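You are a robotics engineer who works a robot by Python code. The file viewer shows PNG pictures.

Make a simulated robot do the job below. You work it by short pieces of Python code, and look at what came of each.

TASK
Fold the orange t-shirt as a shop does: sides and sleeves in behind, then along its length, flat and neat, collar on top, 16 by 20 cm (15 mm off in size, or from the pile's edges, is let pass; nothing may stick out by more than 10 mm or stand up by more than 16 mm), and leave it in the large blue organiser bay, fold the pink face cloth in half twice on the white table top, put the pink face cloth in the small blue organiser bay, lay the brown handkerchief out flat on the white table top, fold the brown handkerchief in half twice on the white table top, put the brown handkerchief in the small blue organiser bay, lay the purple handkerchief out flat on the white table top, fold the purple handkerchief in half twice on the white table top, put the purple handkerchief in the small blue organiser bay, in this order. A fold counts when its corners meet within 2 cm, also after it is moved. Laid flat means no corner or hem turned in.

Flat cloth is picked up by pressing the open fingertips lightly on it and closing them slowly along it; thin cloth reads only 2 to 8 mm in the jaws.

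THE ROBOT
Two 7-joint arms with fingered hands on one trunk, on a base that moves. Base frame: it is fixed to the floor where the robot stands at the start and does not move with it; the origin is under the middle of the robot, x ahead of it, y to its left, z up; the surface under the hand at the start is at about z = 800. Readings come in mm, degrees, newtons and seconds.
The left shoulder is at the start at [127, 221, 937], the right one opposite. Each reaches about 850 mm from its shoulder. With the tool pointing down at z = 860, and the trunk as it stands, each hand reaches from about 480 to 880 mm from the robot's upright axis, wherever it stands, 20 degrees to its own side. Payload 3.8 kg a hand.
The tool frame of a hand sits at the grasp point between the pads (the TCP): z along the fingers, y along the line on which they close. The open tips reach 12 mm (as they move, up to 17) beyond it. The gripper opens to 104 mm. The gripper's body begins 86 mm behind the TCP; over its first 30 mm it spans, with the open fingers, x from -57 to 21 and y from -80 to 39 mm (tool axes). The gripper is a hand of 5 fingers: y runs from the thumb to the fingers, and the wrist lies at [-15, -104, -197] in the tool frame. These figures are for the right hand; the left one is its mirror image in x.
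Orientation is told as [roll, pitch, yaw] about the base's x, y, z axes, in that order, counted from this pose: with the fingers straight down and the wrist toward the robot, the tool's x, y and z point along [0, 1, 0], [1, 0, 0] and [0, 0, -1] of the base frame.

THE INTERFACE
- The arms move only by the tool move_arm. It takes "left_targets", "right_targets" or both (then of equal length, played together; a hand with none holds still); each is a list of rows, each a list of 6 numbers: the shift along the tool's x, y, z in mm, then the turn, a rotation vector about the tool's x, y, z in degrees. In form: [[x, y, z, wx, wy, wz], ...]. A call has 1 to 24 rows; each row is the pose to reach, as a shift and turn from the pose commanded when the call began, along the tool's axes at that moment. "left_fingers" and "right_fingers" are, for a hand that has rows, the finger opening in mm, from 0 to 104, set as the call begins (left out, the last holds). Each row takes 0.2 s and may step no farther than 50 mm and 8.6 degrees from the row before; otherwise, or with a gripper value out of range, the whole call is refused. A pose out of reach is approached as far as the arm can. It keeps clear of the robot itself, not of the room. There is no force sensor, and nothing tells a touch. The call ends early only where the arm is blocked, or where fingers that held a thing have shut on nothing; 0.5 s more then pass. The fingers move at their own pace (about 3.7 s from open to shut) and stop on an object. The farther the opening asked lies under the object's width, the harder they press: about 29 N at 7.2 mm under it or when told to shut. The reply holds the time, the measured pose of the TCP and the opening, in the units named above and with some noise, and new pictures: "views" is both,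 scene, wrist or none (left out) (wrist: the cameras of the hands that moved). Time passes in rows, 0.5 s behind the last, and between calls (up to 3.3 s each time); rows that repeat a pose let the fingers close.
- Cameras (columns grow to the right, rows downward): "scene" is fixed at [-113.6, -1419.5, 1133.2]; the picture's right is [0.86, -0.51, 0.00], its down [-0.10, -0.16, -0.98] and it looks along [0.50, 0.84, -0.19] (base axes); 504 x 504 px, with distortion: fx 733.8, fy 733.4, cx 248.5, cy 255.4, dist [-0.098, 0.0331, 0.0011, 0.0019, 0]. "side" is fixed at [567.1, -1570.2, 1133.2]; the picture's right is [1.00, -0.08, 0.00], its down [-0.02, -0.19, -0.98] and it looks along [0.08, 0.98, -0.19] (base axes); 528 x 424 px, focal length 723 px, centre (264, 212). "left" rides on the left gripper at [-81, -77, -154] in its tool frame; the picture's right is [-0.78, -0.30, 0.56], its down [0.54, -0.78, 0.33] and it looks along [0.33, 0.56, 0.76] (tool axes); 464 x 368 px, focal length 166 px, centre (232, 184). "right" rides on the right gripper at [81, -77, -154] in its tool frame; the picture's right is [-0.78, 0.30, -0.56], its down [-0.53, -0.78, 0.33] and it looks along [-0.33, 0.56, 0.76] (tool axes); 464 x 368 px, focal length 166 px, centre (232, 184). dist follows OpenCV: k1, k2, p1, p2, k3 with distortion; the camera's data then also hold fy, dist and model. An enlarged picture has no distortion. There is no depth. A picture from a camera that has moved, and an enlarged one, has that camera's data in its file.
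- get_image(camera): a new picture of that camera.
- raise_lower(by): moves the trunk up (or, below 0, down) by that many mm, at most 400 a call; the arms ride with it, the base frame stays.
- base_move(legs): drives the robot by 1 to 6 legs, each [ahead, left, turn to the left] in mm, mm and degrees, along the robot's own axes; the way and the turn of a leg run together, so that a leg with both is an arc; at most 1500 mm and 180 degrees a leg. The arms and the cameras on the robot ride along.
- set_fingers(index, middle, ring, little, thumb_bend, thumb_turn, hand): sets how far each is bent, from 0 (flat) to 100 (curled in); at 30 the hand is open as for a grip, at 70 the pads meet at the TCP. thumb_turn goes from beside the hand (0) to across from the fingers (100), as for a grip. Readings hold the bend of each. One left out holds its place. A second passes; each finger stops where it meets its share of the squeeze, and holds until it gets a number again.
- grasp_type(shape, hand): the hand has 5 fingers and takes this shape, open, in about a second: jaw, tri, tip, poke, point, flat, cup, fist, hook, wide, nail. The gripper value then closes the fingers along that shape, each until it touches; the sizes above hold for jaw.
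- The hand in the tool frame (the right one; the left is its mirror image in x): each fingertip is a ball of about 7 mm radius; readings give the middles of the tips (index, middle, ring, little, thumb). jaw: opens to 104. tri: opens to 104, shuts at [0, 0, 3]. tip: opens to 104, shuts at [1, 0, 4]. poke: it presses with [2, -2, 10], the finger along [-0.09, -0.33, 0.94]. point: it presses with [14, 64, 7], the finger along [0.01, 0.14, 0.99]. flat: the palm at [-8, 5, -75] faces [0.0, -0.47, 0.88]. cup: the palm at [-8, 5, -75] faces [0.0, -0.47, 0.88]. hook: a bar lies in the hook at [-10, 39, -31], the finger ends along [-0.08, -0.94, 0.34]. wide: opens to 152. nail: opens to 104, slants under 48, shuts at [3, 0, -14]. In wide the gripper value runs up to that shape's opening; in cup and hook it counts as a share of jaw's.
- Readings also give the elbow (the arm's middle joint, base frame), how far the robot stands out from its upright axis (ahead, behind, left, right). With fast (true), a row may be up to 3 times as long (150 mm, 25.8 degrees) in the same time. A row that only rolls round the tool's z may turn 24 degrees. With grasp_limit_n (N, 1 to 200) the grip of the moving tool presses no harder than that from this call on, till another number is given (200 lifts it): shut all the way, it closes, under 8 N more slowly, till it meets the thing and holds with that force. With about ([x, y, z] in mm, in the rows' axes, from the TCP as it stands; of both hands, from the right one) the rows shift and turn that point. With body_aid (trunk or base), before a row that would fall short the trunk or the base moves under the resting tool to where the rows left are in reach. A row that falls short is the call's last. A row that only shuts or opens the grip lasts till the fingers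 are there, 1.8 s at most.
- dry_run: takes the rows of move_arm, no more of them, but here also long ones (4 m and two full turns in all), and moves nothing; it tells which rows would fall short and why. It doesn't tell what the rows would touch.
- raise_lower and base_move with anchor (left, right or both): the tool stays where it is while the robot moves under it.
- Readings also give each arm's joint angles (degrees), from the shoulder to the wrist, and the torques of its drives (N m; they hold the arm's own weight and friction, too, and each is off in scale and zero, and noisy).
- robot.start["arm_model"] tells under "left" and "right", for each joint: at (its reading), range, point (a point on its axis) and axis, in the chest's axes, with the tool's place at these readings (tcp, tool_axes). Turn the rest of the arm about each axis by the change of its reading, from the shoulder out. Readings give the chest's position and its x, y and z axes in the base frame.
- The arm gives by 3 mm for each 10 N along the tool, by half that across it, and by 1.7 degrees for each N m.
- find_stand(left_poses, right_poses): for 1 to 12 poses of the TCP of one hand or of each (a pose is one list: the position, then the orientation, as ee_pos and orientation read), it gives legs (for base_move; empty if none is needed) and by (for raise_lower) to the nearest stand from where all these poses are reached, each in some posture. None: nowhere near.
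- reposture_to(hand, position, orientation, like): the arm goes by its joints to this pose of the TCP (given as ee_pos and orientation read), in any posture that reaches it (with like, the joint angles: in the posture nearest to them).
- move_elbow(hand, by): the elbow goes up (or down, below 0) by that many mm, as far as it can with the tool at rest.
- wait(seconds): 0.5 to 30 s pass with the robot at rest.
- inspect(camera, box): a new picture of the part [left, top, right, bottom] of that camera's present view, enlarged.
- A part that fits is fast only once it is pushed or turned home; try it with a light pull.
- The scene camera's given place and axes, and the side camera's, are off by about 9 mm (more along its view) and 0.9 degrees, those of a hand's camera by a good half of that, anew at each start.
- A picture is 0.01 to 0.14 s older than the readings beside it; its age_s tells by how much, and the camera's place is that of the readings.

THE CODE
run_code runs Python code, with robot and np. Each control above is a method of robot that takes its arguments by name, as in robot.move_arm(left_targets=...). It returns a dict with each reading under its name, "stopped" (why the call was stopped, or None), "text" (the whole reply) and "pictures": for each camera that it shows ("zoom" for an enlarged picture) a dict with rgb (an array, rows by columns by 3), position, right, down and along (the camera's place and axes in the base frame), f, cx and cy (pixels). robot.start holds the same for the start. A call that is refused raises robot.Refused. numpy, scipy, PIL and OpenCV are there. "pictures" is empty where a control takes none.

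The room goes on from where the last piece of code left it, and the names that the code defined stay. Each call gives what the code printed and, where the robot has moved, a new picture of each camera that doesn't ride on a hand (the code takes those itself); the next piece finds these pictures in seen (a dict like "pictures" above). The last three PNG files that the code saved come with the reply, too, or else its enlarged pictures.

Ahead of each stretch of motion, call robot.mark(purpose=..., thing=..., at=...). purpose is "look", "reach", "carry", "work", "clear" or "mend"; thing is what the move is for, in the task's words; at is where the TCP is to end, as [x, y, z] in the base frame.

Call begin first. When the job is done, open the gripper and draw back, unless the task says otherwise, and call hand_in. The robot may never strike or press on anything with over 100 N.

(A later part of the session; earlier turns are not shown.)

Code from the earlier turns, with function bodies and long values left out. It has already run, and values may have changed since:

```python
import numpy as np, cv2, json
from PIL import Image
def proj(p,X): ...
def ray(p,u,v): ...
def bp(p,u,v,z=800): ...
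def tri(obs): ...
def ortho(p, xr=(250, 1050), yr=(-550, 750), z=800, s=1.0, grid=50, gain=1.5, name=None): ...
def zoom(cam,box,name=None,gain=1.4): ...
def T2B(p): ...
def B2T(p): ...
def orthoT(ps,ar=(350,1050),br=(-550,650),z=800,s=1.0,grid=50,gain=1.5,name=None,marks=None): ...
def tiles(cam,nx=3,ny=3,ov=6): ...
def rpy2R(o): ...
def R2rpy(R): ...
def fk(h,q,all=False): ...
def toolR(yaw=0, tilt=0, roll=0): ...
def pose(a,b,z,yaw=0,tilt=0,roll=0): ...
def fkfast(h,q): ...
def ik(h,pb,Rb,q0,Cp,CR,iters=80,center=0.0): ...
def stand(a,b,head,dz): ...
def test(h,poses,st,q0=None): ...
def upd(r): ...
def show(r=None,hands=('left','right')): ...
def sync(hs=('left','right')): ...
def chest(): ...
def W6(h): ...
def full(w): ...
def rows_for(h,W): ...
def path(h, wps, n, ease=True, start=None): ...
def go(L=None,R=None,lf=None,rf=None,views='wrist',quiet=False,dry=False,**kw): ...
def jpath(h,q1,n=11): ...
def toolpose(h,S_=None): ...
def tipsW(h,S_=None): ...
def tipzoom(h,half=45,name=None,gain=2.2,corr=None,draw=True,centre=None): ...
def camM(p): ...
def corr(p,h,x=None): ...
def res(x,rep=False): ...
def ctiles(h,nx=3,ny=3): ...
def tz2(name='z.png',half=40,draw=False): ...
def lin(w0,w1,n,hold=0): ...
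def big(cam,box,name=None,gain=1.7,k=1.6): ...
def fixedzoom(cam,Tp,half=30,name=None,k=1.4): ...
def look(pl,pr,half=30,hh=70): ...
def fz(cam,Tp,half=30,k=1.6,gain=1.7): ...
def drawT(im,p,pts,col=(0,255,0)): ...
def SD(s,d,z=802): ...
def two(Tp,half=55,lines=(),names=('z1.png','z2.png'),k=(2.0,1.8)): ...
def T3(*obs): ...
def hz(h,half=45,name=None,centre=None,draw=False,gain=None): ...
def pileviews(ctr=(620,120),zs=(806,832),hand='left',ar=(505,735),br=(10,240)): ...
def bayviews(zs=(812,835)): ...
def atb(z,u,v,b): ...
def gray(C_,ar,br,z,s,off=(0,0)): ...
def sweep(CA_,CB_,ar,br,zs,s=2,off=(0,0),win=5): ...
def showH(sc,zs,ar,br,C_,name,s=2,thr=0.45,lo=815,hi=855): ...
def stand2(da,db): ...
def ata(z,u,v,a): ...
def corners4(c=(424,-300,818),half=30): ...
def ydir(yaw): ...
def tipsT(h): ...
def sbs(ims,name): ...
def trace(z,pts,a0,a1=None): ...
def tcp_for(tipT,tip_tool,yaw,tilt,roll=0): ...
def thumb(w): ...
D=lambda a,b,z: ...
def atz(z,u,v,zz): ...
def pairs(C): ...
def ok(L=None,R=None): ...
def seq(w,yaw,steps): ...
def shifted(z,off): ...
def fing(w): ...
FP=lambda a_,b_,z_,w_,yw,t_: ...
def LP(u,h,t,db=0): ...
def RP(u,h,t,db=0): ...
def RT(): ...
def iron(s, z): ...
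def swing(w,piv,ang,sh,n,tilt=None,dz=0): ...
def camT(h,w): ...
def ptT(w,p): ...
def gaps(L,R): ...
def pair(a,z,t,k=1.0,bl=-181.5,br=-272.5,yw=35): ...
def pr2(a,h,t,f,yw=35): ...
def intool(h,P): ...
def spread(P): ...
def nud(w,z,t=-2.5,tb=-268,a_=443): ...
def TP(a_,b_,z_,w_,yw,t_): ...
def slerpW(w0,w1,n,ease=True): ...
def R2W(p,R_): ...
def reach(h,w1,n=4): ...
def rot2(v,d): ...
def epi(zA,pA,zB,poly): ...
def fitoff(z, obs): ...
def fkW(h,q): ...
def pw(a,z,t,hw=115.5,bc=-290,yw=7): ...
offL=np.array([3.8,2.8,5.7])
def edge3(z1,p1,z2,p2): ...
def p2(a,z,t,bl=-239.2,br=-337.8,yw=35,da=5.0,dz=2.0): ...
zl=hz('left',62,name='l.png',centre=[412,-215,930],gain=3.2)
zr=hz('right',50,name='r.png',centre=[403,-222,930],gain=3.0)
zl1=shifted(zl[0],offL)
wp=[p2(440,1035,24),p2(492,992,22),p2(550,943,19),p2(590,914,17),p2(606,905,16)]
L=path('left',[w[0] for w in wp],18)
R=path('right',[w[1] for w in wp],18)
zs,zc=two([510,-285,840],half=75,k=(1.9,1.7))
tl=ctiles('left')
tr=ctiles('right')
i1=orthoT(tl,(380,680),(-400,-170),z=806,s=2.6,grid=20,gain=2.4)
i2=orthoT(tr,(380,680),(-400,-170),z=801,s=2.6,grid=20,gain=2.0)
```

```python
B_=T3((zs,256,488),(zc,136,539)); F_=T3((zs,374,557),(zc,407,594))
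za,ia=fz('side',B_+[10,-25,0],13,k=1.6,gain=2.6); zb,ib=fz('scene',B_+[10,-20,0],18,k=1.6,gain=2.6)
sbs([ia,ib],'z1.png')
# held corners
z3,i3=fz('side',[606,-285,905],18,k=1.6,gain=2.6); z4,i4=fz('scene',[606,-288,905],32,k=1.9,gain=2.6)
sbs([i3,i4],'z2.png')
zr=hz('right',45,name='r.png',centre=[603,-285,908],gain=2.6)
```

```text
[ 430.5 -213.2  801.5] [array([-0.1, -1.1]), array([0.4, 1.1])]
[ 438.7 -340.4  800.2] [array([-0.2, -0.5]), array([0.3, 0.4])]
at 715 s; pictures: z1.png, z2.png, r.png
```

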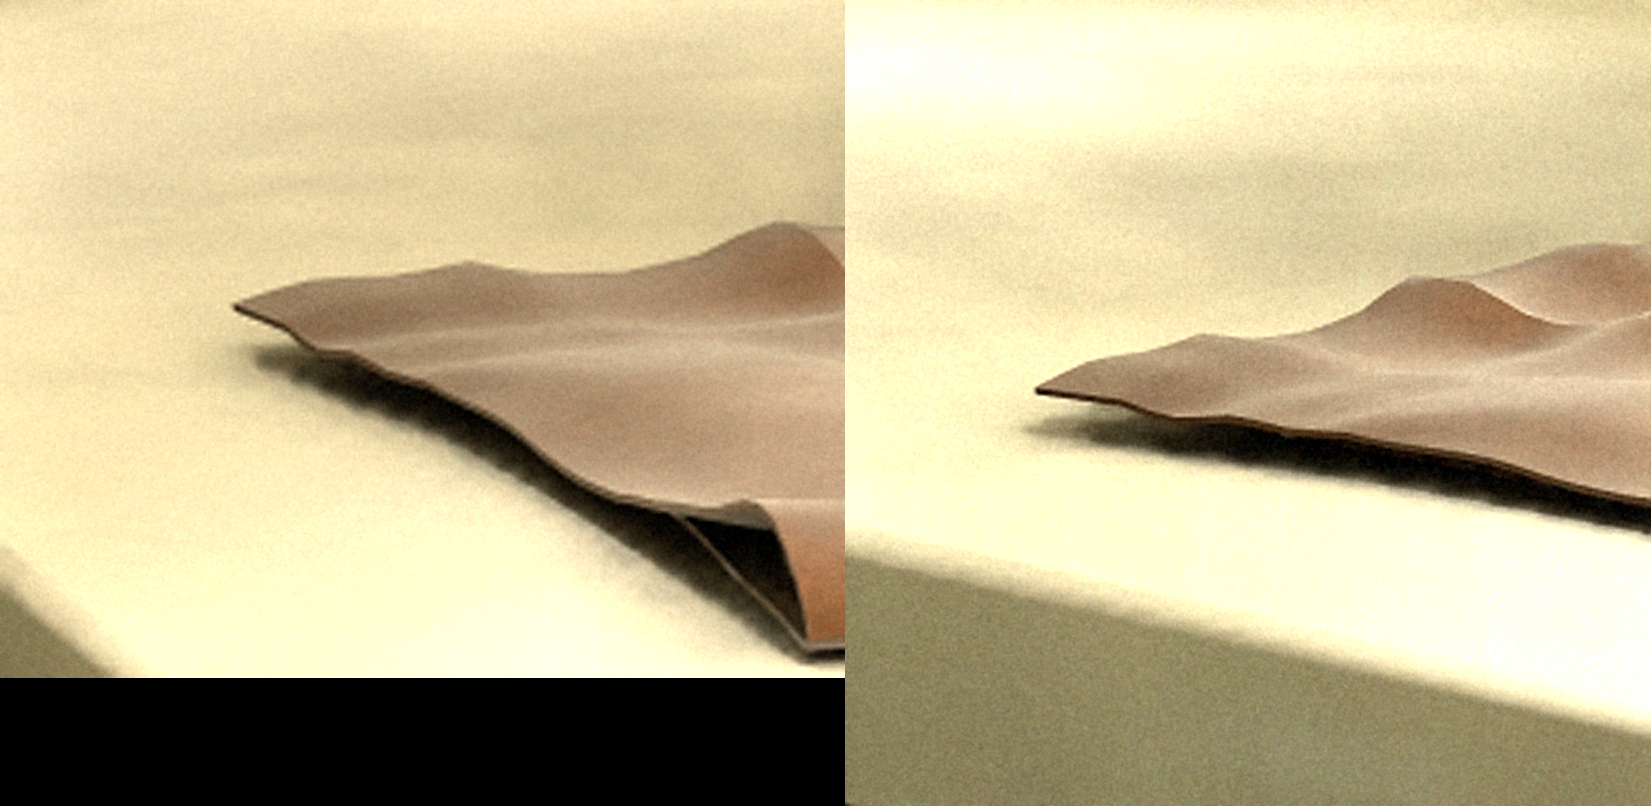

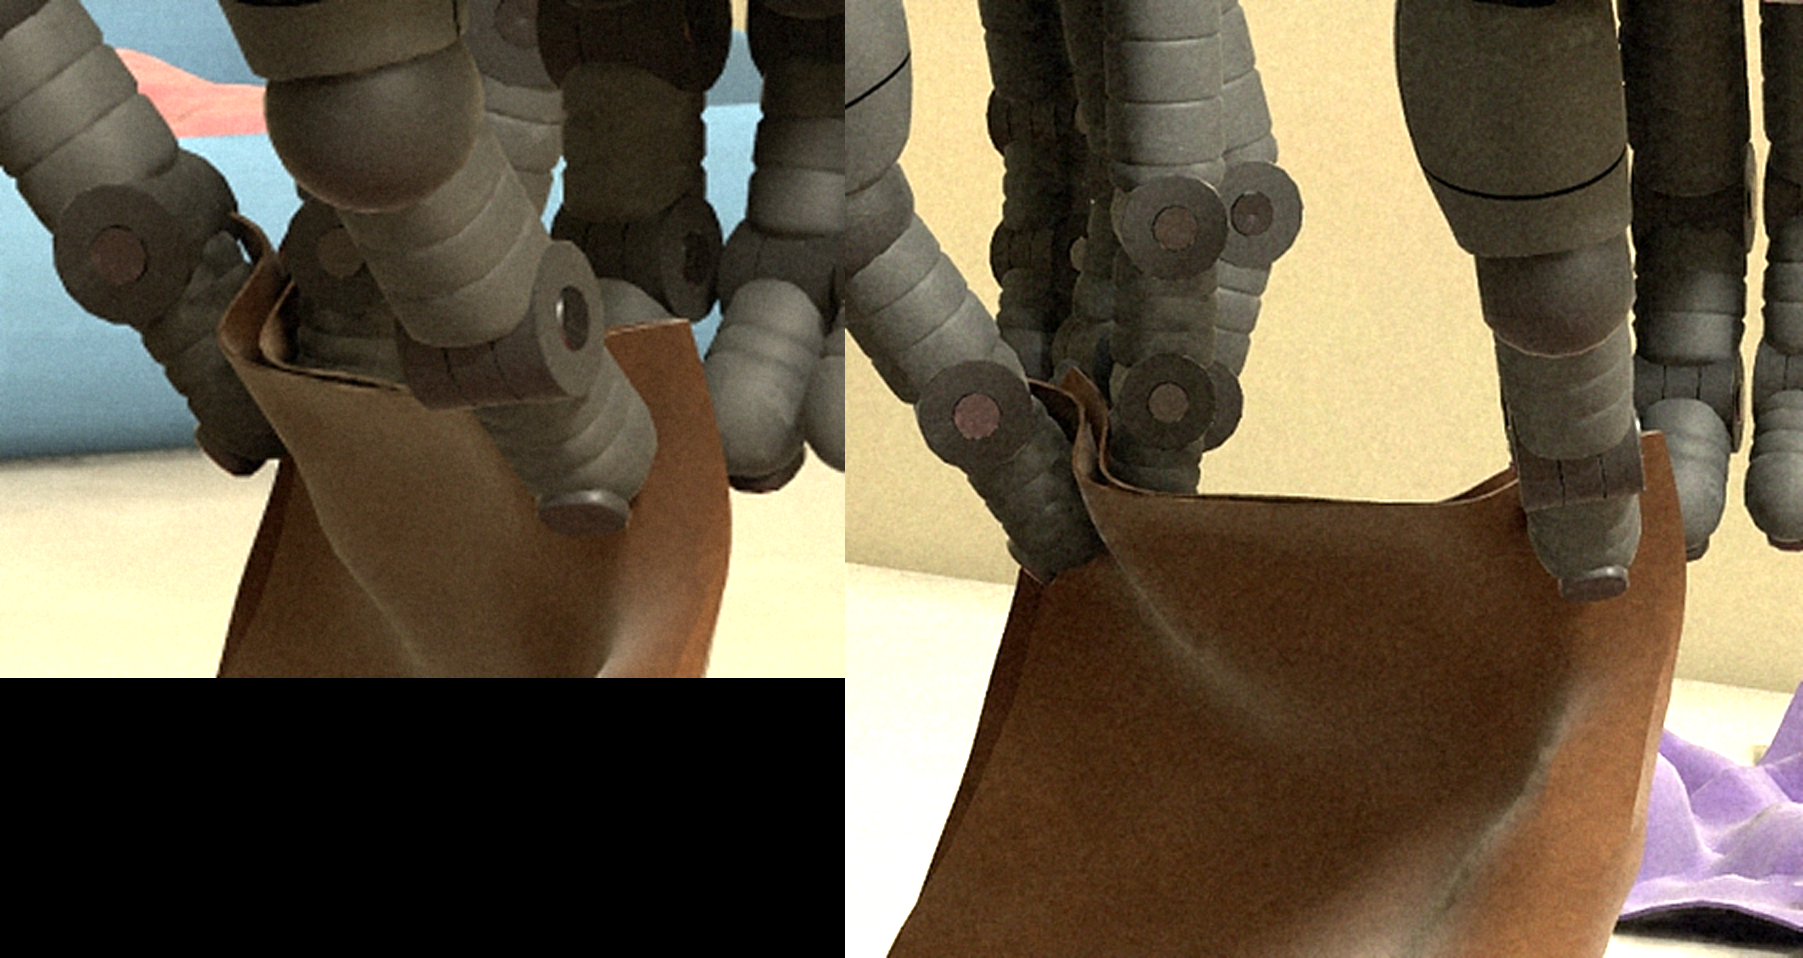

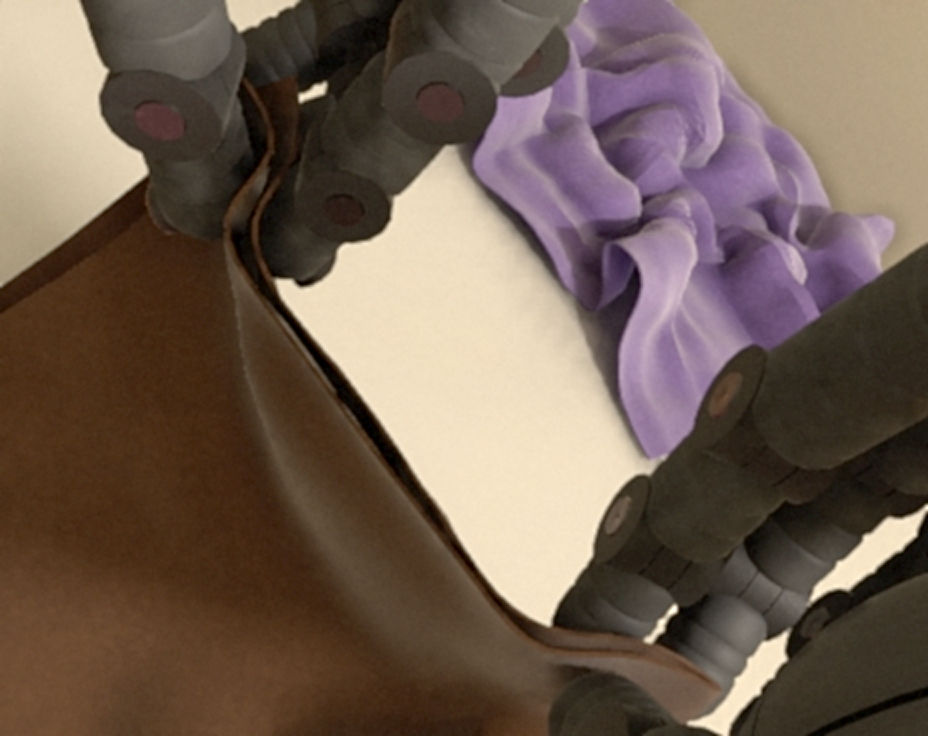

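```python
for u,v in [(808,651),(745,585),(680,515)]: print(atz(za,u,v,799),atz(za,u,v,800.5))
for u,v in [(234,306),(315,350),(430,388),(520,432),(620,497)]: print('B edge',atz(za,u,v,801.5),atz(za,u,v,803))
z5,i5=fz('scene',[435,-290,801],30,k=2.4,gain=3.2); Image.fromarray(i5).save('z1.png')
Aa=T3((z3,232,214),(z4,1027-845,380)); Ee=T3((z3,689,320),(z4,1661-845,432))
print('thumbs',T3((z3,605,440),(z4,1585-845,535)),tipsT('right')[4], T3((z3,240,405),(z4,1058-845,520)),tipsT('left')[4])
```

```text
[ 439.6 -339.7  799. ] [ 437.7 -345.7  800.5]
[ 441.8 -316.6  799. ] [ 439.9 -322.7  800.5]
[ 444.4 -291.3  799. ] [ 442.5 -297.5  800.5]
B edge [ 430.3 -213.   801.5] [ 428.5 -219.7  803. ]
B edge [ 431.7 -232.   801.5] [ 429.9 -238.5  803. ]
B edge [ 436.3 -249.6  801.5] [ 434.4 -256.   803. ]
B edge [ 438.3 -268.1  801.5] [ 436.4 -274.5  803. ]
B edge [ 438.8 -293.7  801.5] [ 436.9 -299.9  803. ]
[ 603.4 -232.4  914.5] [array([-0.6, -2.3]), array([0.9, 1.5])]
[ 610.6 -346.   917. ] [array([-0.6, -2.6]), array([0.9, 1.6])]
[ 604.4 -337.5  902.7] [array([-0.6,  1.4]), array([ 0.8, -1.4])]
[ 600.8 -240.9  894.3] [array([-0.4, -8.1]), array([1.1, 6. ])]
thumbs [ 604.41465536 -337.47561111  902.70250549] [ 595.05382769 -340.68104306  902.11445692] [ 600.75493746 -240.94030266  894.27853809] [ 604.80922611 -236.28635418  901.65433678]
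at 715 s; pictures: z1.png
```

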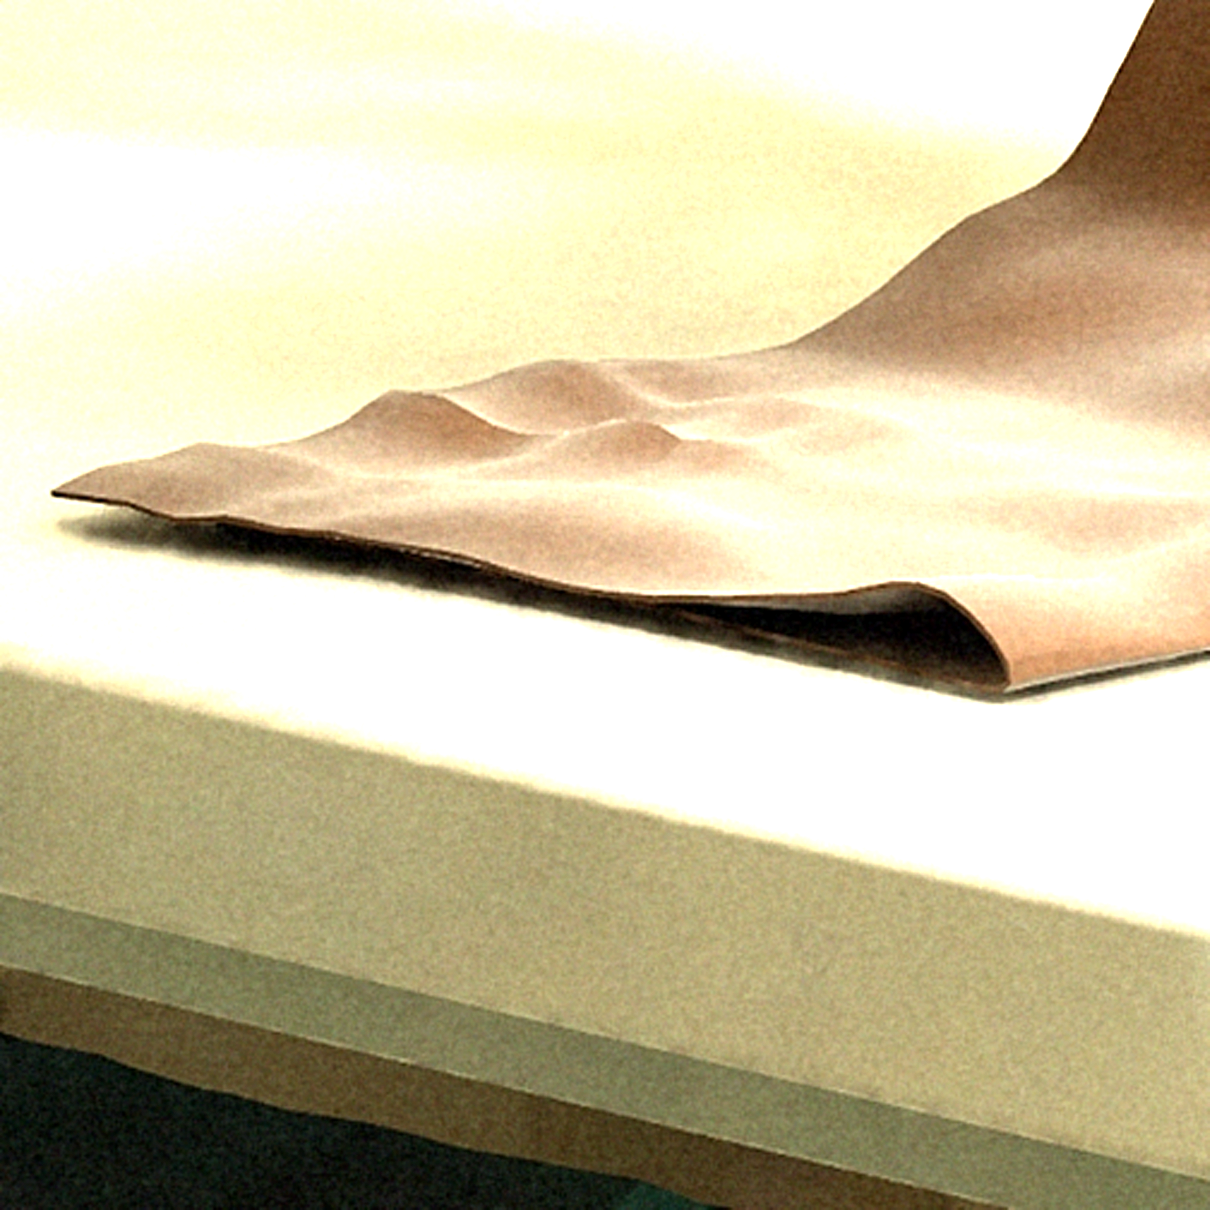

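```python
for u,v in [(1005,690),(850,648),(690,610),(480,566),(380,548),(220,523)]: print(atz(z5,u,v,799),atz(z5,u,v,800))
z6,i6=fz('scene',[436,-235,800],10,k=2.0,gain=1.0)
im=np.clip(255*(z6['rgb']/255.)**0.55*1.9-25,0,255).astype(np.uint8); Image.fromarray(im).save('z1.png')
```

```text
[ 441.6 -336.9  799. ] [ 438.6 -339.8  800. ]
[ 444.3 -313.3  799. ] [ 441.2 -316.3  800. ]
[ 445.4 -289.9  799. ] [ 442.4 -293.   800. ]
[ 445.1 -260.4  799. ] [ 442.  -263.5  800. ]
[ 444. -247.  799.] [ 441.  -250.2  800. ]
[ 441.  -226.6  799. ] [ 438.  -229.8  800. ]
at 715 s; pictures: z1.png
```

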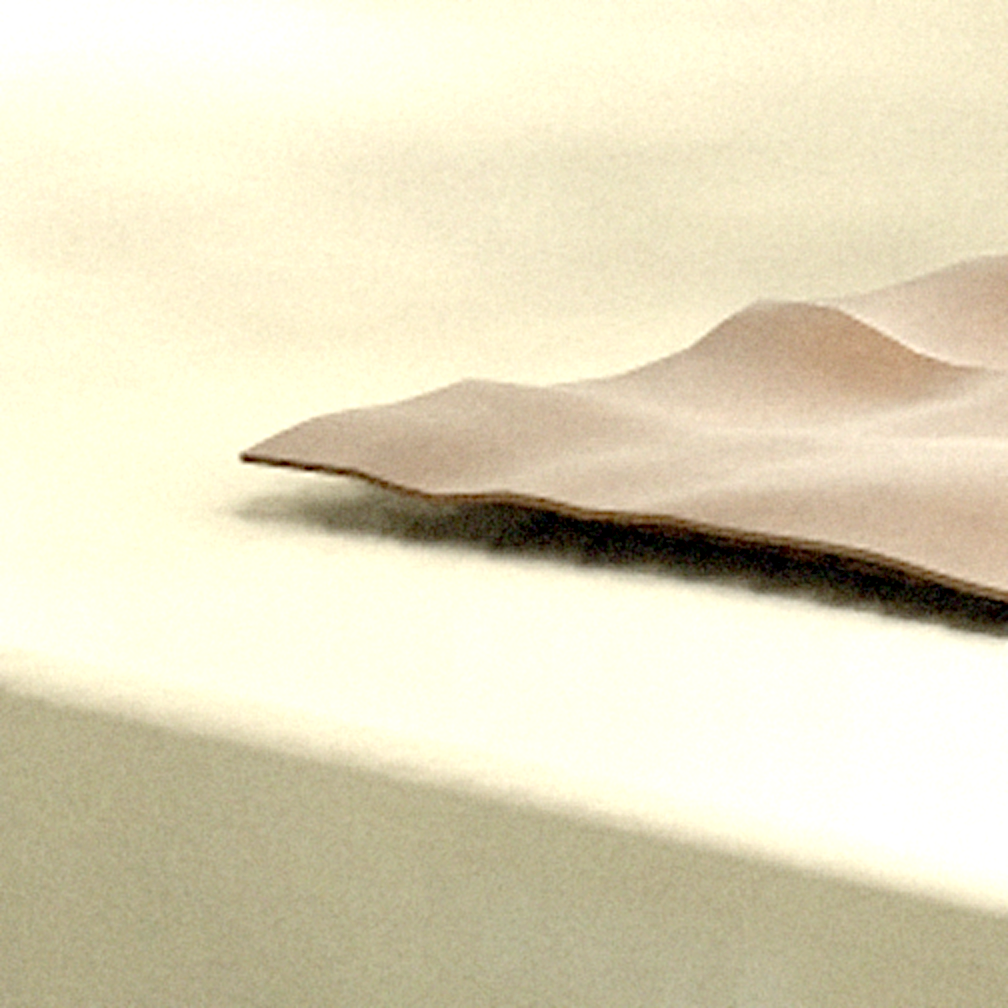

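```python
robot.mark(purpose="work",thing="brown handkerchief",at=T2B([454,-280,822]).tolist())
wp=[p2(574,904,16,-236,-335.5,dz=3),p2(544,896,16,-233,-333.5,dz=3),p2(514,877,17,-231,-332,dz=3),p2(484,853,18,-229.5,-331,dz=3),p2(467,836,19,-229,-330.5,dz=3)]
L=path('left',[w[0] for w in wp],14); R=path('right',[w[1] for w in wp],14)
print(ok(L,R),gaps(L,R))
r=go(L,R)
zs,zc=two([480,-280,815],half=48,k=(1.9,1.7))
tl=ctiles('left'); tr=ctiles('right')
i1=orthoT(tl,(380,620),(-400,-170),z=807,s=3,grid=20,gain=2.4)
i2=orthoT(tr,(380,620),(-400,-170),z=802,s=3,grid=20,gain=2.0)
sbs([i1,i2],'o.png')
```

```text
(True, 'every row is in reach\nleft fingertips at the last pose, as now bent (base frame): [[525.0, -72.0, 836.0], [527.0, -54.0, 835.0], [528.0, -37.0, 838.0], [531.0, ') [57, 58, 58, 59, 59, 59, 60, 61, 61, 62, 62, 63, 63, 64]
t 718.1 base [19.5, -305.4, 19.4] chest [46.2, -294.2, 1105.2] 11.4
left T [ 471.6 -229.8  839.6] rpyT [  0.3 -19.1 -34.9] w 0.0 q [105, 52, -112, 116, 29, -31, 67] elb [ 185.  142. 1099.]
right T [ 460.7 -330.1  833.3] rpyT [ -0.2 -19.1  35. ] w 10.9 q [82, 52, -88, 118, 30, -41, 54] elb [ 182. -724. 1030.]
    left meas-cmd [-0.4 -0.8  0.6] tips [[-7.3, 4.6, 5.1], [11.3, 1.9, 4.6], [28.2, -1.2, 1.4], [0.0, -7.9, 3.7]] tq [9.09, 0.72, 9.39, 0.12, -0.61, 0.1, -0.08]
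    right meas-cmd [-1.3  0.4  0.3] tips [[4.8, 9.1, 3.1], [-10.9, 9.5, 2.1], [-27.0, 5.7, -0.9], [1.1, -6.8, 0.0]] tq [10.65, 2.9, 10.12, 2.07, -0.53, 0.37, -0.05]
at 718 s; pictures: scene, side, z1.png, z2.png, o.png
```

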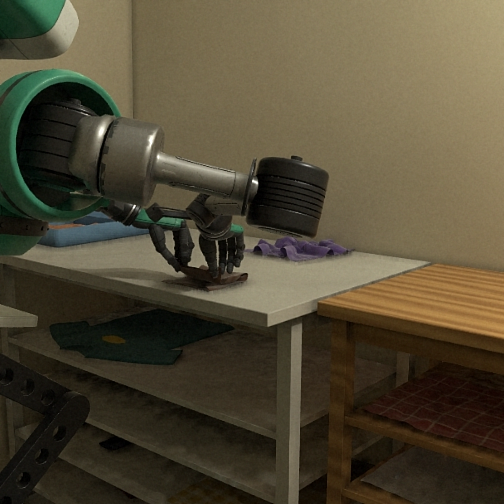

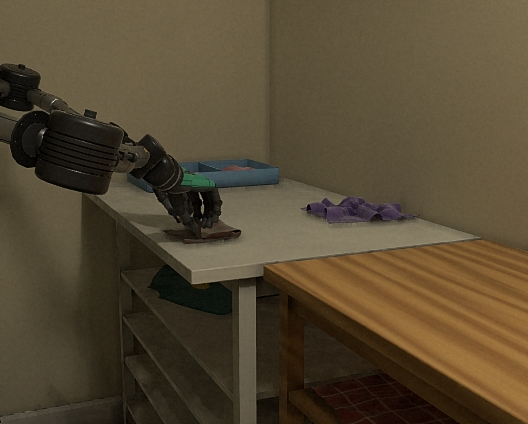

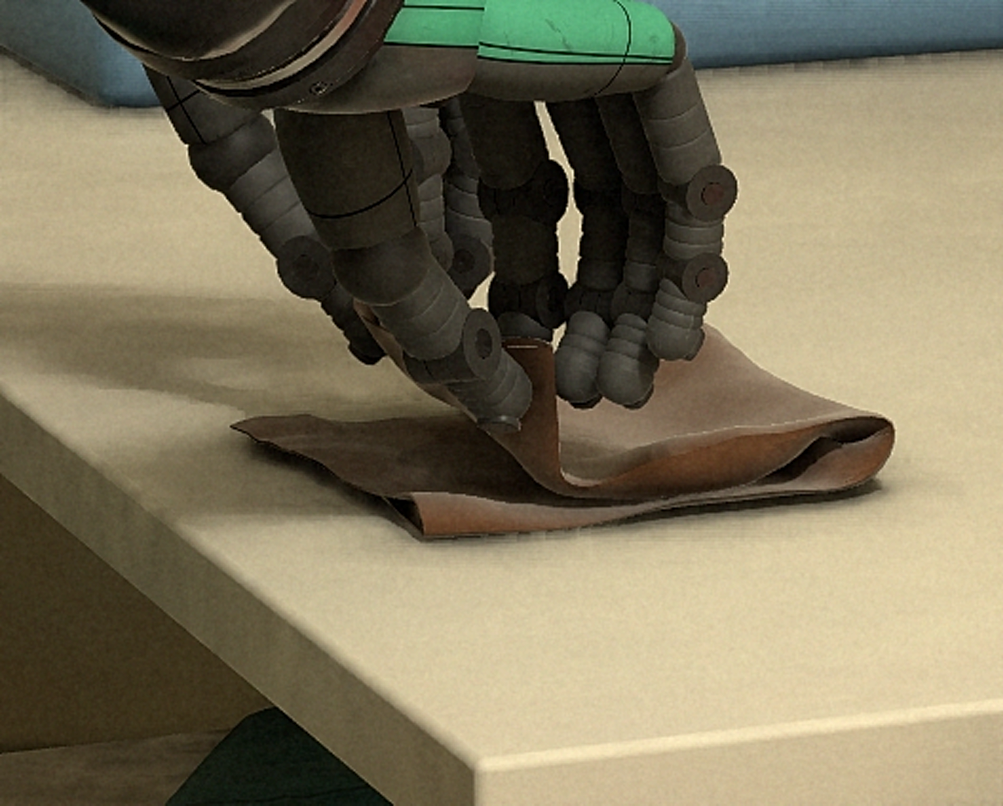

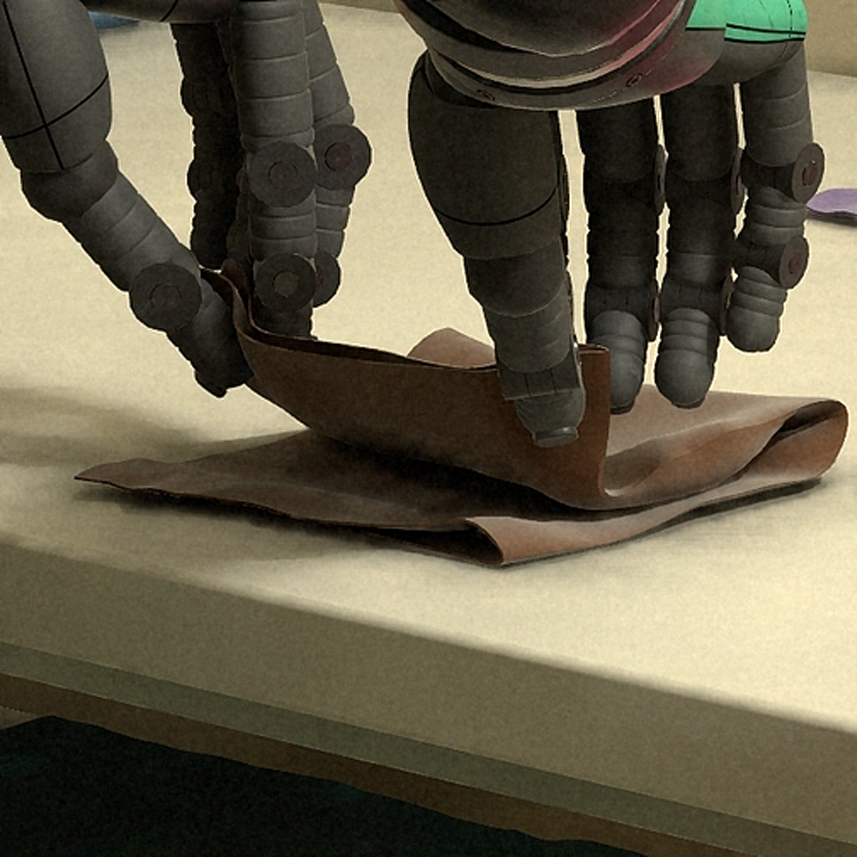

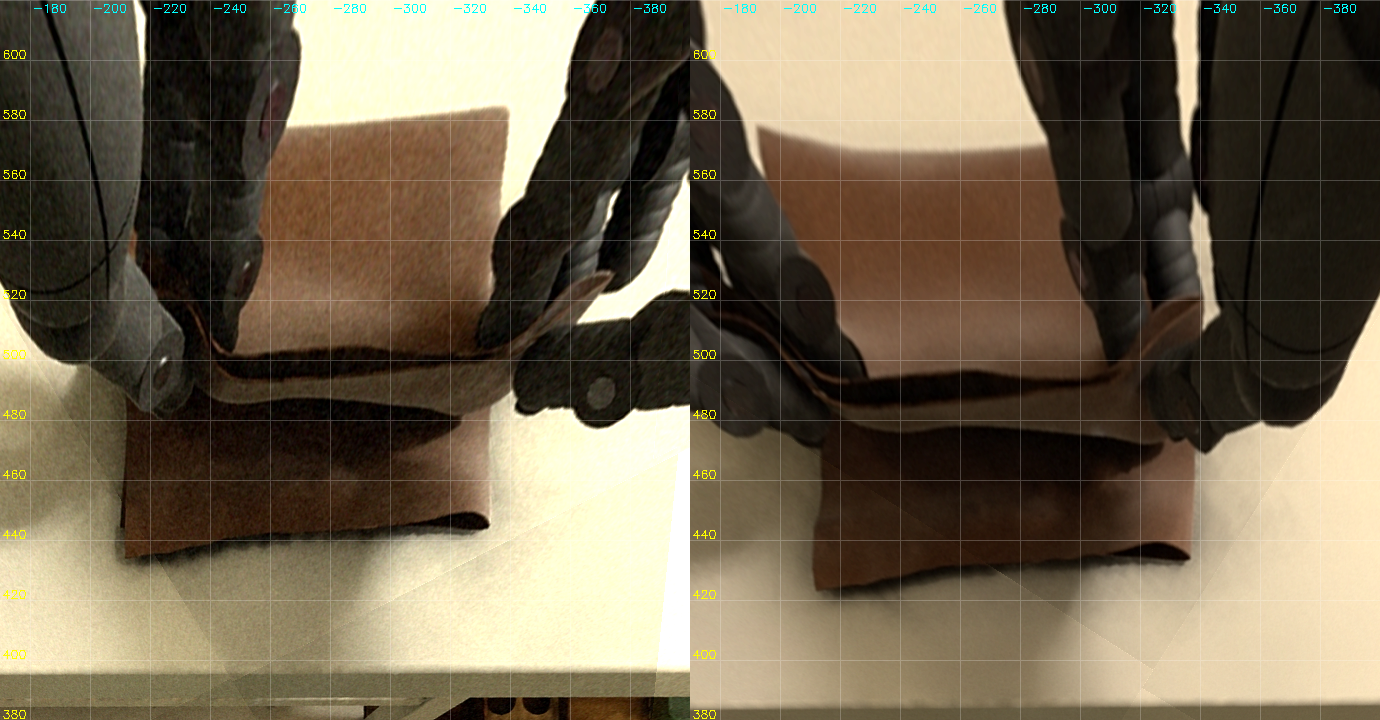

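```python
L=lin(W6('left'),[459.5,-225.5,824,-36,16,0],4); R=lin(W6('right'),[450.5,-326.5,820.5,36,16,0],4)
r=go(L,R)
zs,zc=two([455,-280,812],half=36,k=(1.9,1.7))
fl=ptT(W6('left'),fing(-8)); fr=ptT(W6('right'),fing(2)); print(fl,fr)
L=[];R=[]
for i in range(1,9):
    t=16-12*min(1,i/6); dz=max(0,i-1)*0.7; yw=36+5*min(1,i/6)
    L.append(FP(fl[0],fl[1],fl[2]+dz,min(34,max(-8,-8+5.6*(i-0.7))),-yw,t)); R.append(FP(fr[0],fr[1],fr[2]+dz,min(34,max(2,2+5.6*(i-0.7))),yw,t))
print(ok(L,R),gaps(L,R))
print(np.round([ptT(x,thumb(min(34,-8+5.6*(i+0.3))))for i,x in enumerate(L)],1))
```

```text
t 719.3 base [19.5, -305.4, 19.4] chest [46.2, -294.1, 1105.2] 11.4
left T [ 459.5 -226.3  824.2] rpyT [ -0.1 -16.  -36.1] w 0.0 q [106, 52, -115, 116, 33, -30, 64] elb [ 186.  142. 1102.]
right T [ 449.6 -325.5  820.5] rpyT [  0.  -16.2  36.1] w 10.9 q [82, 51, -89, 118, 33, -42, 52] elb [ 185. -721. 1029.]
    left meas-cmd [-0.  -0.8  0.2] tips [[-7.3, 4.6, 5.1], [11.3, 1.9, 4.6], [28.2, -1.2, 1.4], [0.0, -7.9, 3.7]] tq [8.98, -0.31, 9.02, -0.29, -0.56, 0.2, -0.08]
    right meas-cmd [-0.9  1.   0. ] tips [[4.8, 9.1, 3.1], [-10.9, 9.5, 2.1], [-27.0, 5.7, -0.9], [1.1, -6.8, 0.0]] tq [10.79, 2.88, 10.55, 2.37, -0.74, 0.36, 0.08]
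[ 463.2693863  -228.23861945  821.17481143] [ 458.15777154 -320.93630331  819.05299821]
(True, 'every row is in reach\nleft fingertips at the last pose, as now bent (base frame): [[492.0, -65.0, 824.0], [496.0, -47.0, 824.0], [499.0, -30.0, 828.0], [507.0, ') [57, 58, 58, 59, 60, 61, 63, 65]
[[ 456.3 -222.6  819.7]
 [ 452.  -219.1  819.5]
 [ 447.7 -215.5  819.7]
 [ 443.6 -211.7  820.4]
 [ 439.5 -207.8  821.4]
 [ 435.5 -203.7  822.8]
 [ 431.3 -200.   823.1]
 [ 427.1 -196.4  823.4]]
at 719 s; pictures: scene, side, z1.png, z2.png
```

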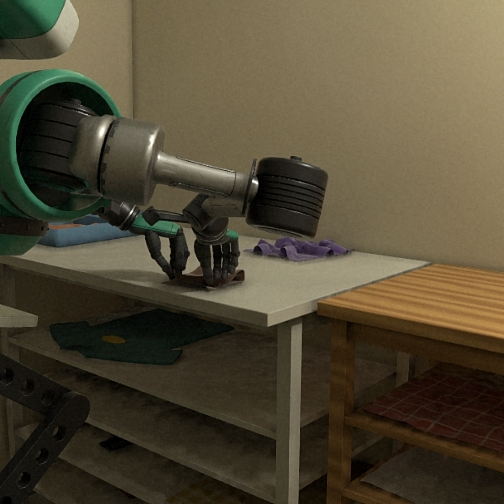

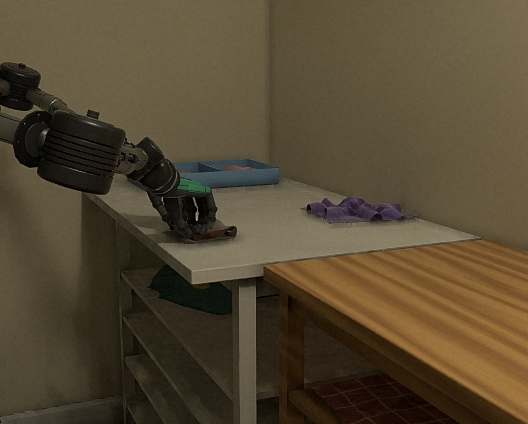

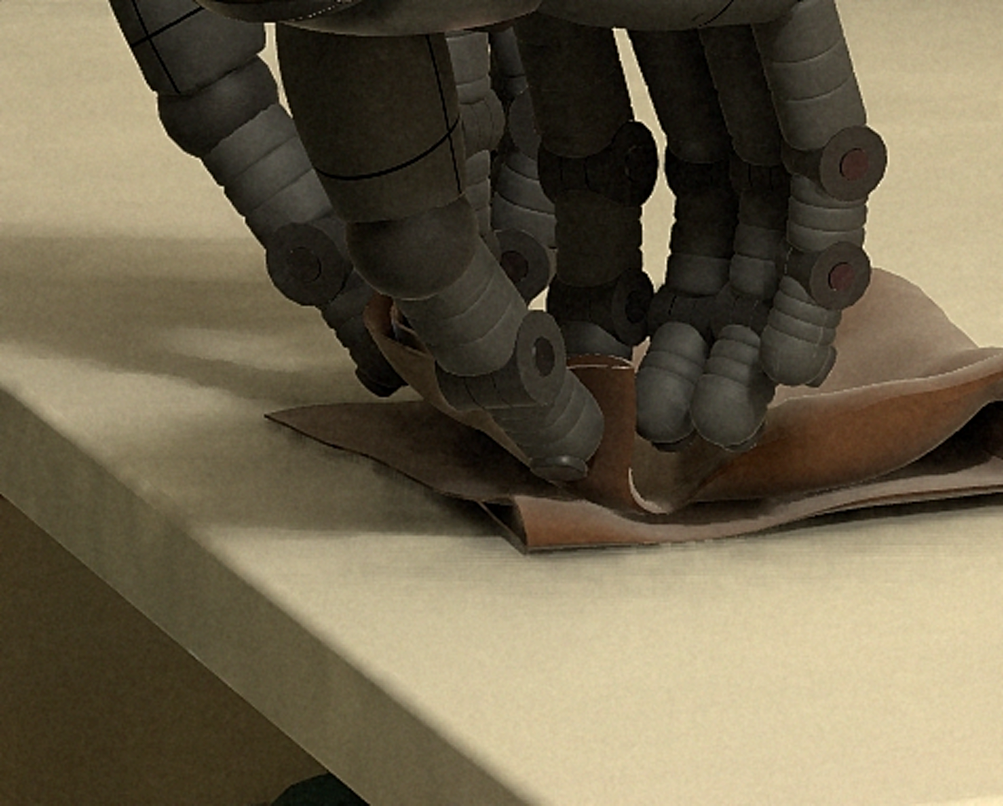

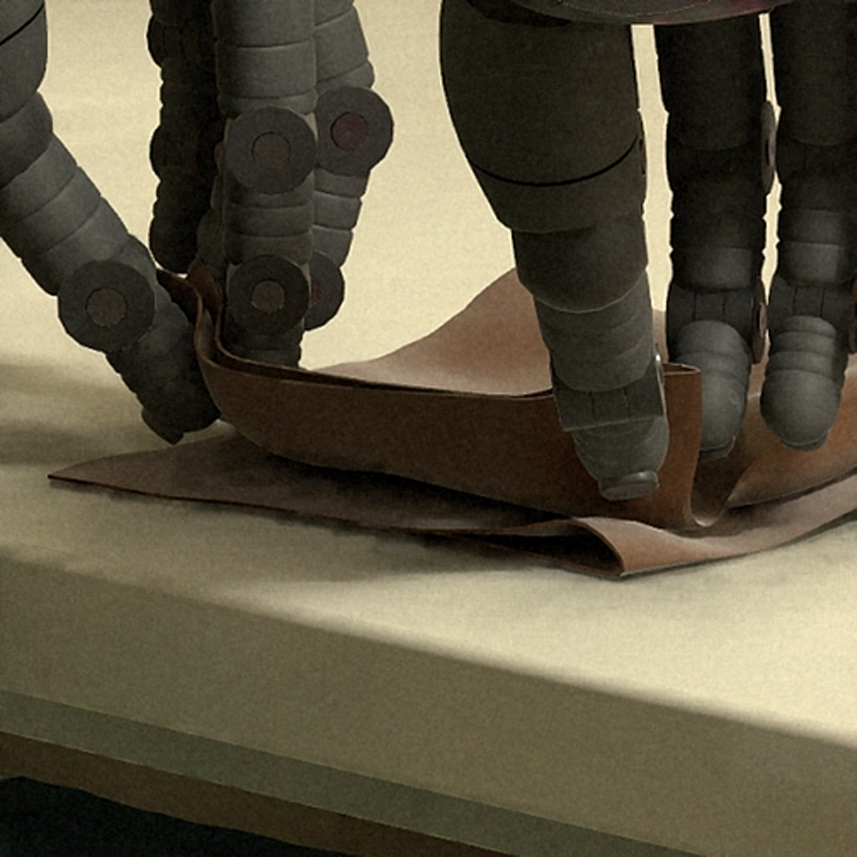

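```python
robot.mark(purpose="clear",thing="brown handkerchief",at=T2B([440,-280,826]).tolist())
r=go(L,R,lf=34,rf=34)
zs,zc=two([455,-280,812],half=36,k=(1.9,1.7))
tl=ctiles('left'); tr=ctiles('right')
i1=orthoT(tl,(380,620),(-400,-170),z=809,s=3,grid=20,gain=2.4)
i2=orthoT(tr,(380,620),(-400,-170),z=804,s=3,grid=20,gain=2.0)
sbs([i1,i2],'o.png')
print(np.round(tipsT('left'),1),np.round(tipsT('right'),1))
```

```text
t 721.3 base [19.5, -305.4, 19.4] chest [46.0, -294.2, 1105.5] 11.4
left T [ 444.7 -212.7  828.3] rpyT [  0.1  -4.2 -40.9] w 33.9 q [119, 47, -124, 113, 65, -30, 40] elb [ 195.  127. 1148.]
right T [ 438.3 -336.9  826.8] rpyT [-0.1 -4.  41.3] w 34.1 q [91, 48, -92, 114, 58, -48, 35] elb [ 201. -712. 1058.]
    left meas-cmd [-0.2 -0.4 -0.1] tips [[-6.7, 24.0, 3.9], [11.5, 23.8, 3.8], [27.5, 25.3, 1.7], [-0.2, -25.1, 2.4]] tq [8.69, -1.27, 9.27, -0.87, -0.32, 0.48, 0.0]
    right meas-cmd [-1.1  0.3  0.6] tips [[6.1, 24.0, 4.0], [-10.9, 24.5, 4.3], [-27.0, 24.8, 0.2], [0.8, -24.7, 3.2]] tq [11.74, 2.38, 10.83, 1.87, -0.24, 0.69, -0.03]
[[ 458.6 -233.6  826.2]
 [ 470.4 -219.7  826.3]
 [ 481.9 -208.5  828.5]
 [ 492.2 -197.   843.4]
 [ 425.8 -196.5  824.1]] [[ 452.5 -316.4  824.5]
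 [ 464.1 -328.8  824.2]
 [ 474.7 -340.9  828.4]
 [ 485.6 -352.9  840.3]
 [ 419.4 -352.5  821.9]]
at 721 s; pictures: scene, side, z1.png, z2.png, o.png
```

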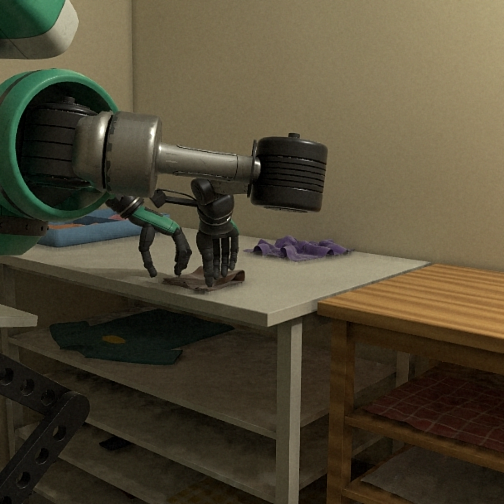

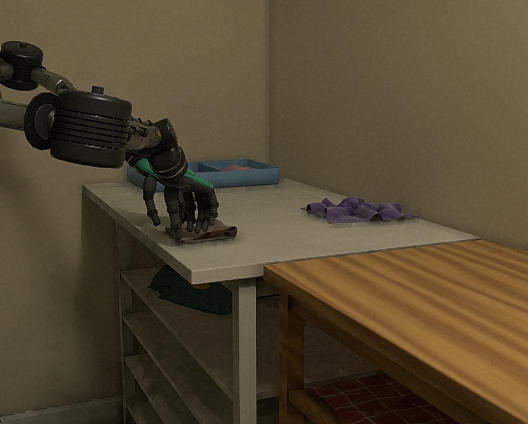

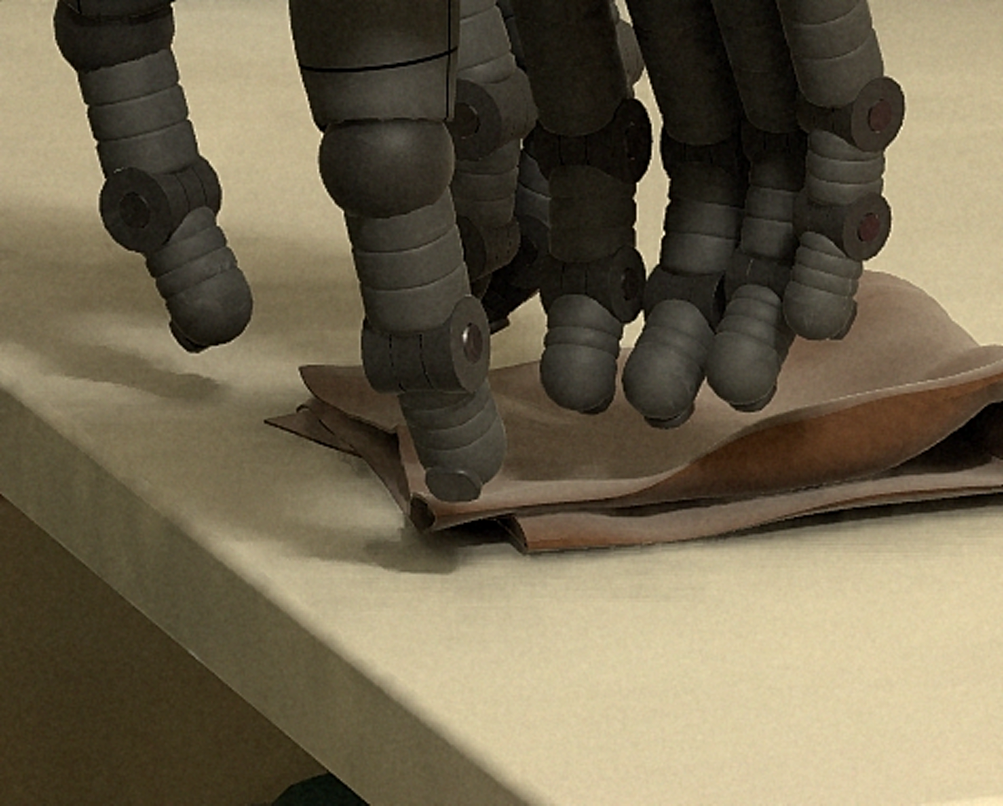

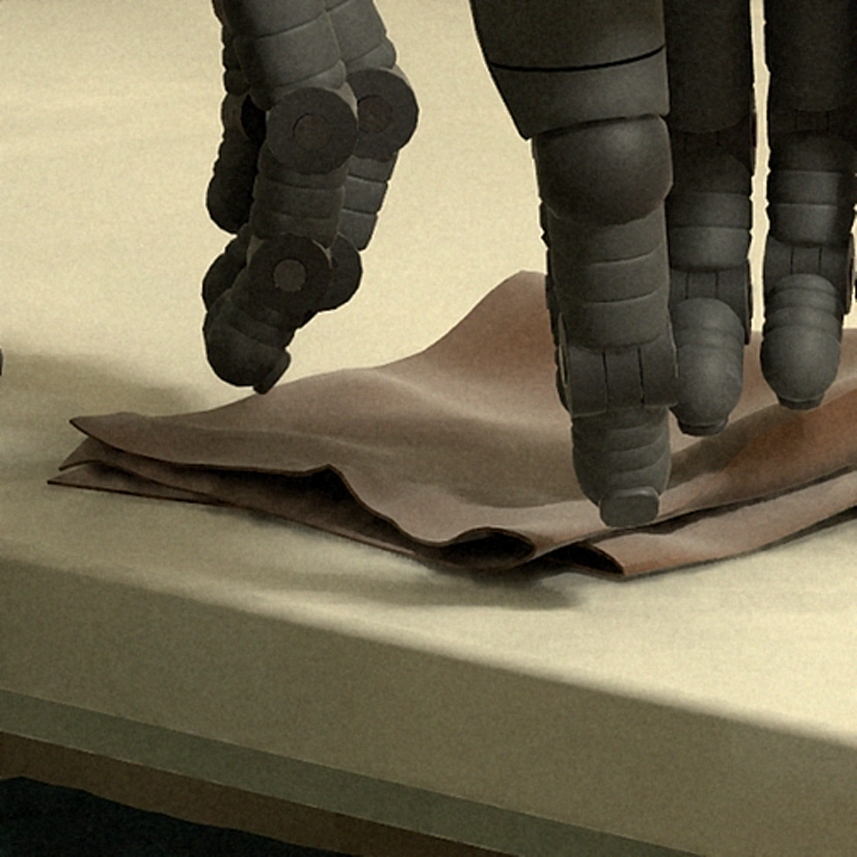

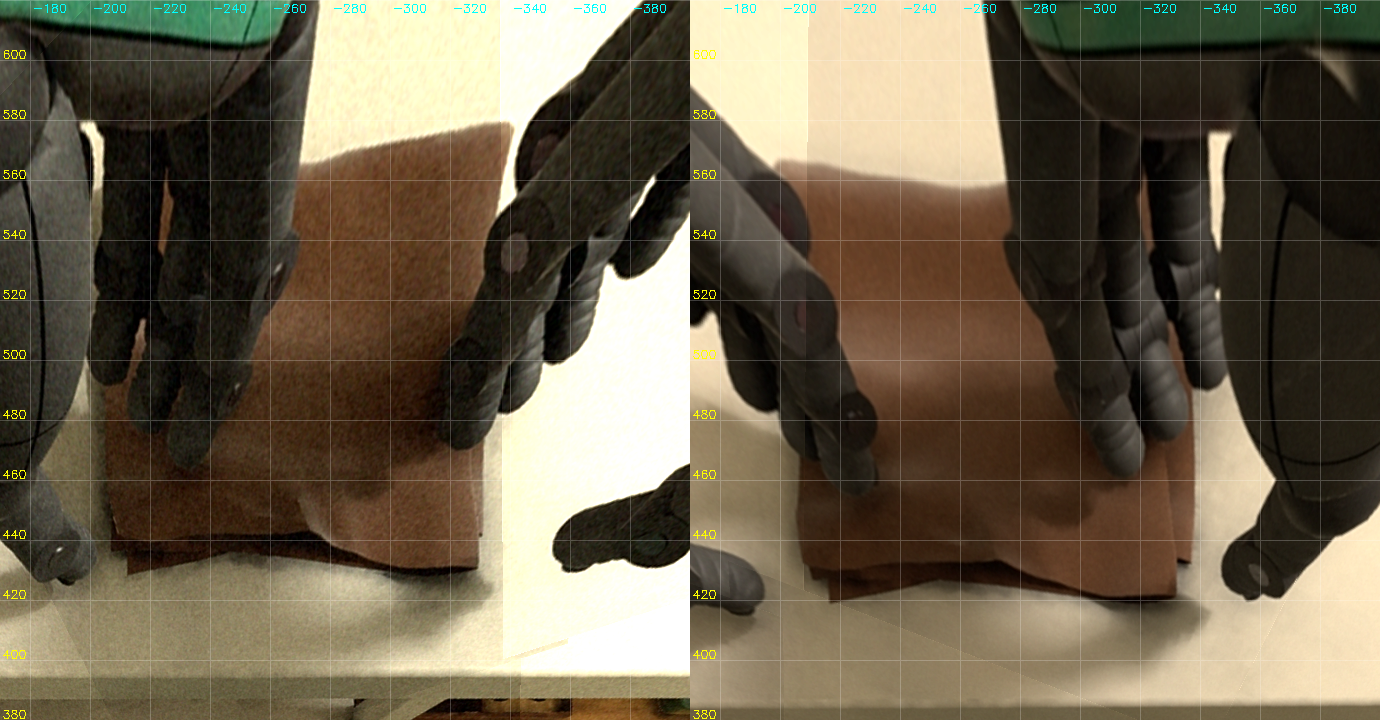

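```python
B_=T3((zs,263,421),(zc,47,483)); A_=T3((zs,297,409),(zc,59,469)); D_=T3((zs,300,367),(zc,69,421))
E_=T3((zs,435,522),(zc,533,552)); F_=T3((zs,526,552),(zc,622,574))
spread({'A':A_,'B':B_,'D':D_,'C':np.array([440.5,-212.5,799.])}); print(np.linalg.norm(E_-F_))
zl=hz('left',22,name='l.png',centre=[440,-210,808],gain=3.2)
```

```text
[ 427.6 -214.1  797.9] [array([-0.3, -0.7]), array([0.7, 0.5])]
[ 436.  -208.   798.1] [array([-0.4, -0.2]), array([ 0.6, -0.1])]
[ 436.1 -210.7  806.9] [array([-0.3, -0.7]), array([0.7, 0.5])]
[ 425.2 -333.6  804.6] [array([-0.3, -2.9]), array([0.8, 2.8])]
[ 439.9 -339.6  799.1] [array([-0.2, -3.4]), array([0.9, 3.4])]
A B [8.4 6.1 0.2] xy 10.4 3d 10.4
A D [-0.1  2.7 -8.8] xy 2.7 3d 9.2
A C [-4.5  4.5 -0.9] xy 6.3 3d 6.4
B D [-8.5 -3.4 -9.1] xy 9.1 3d 12.9
B C [-12.9  -1.6  -1.1] xy 13.0 3d 13.0
D C [-4.4  1.8  7.9] xy 4.7 3d 9.2
16.806178066767007
at 721 s; pictures: l.png
```

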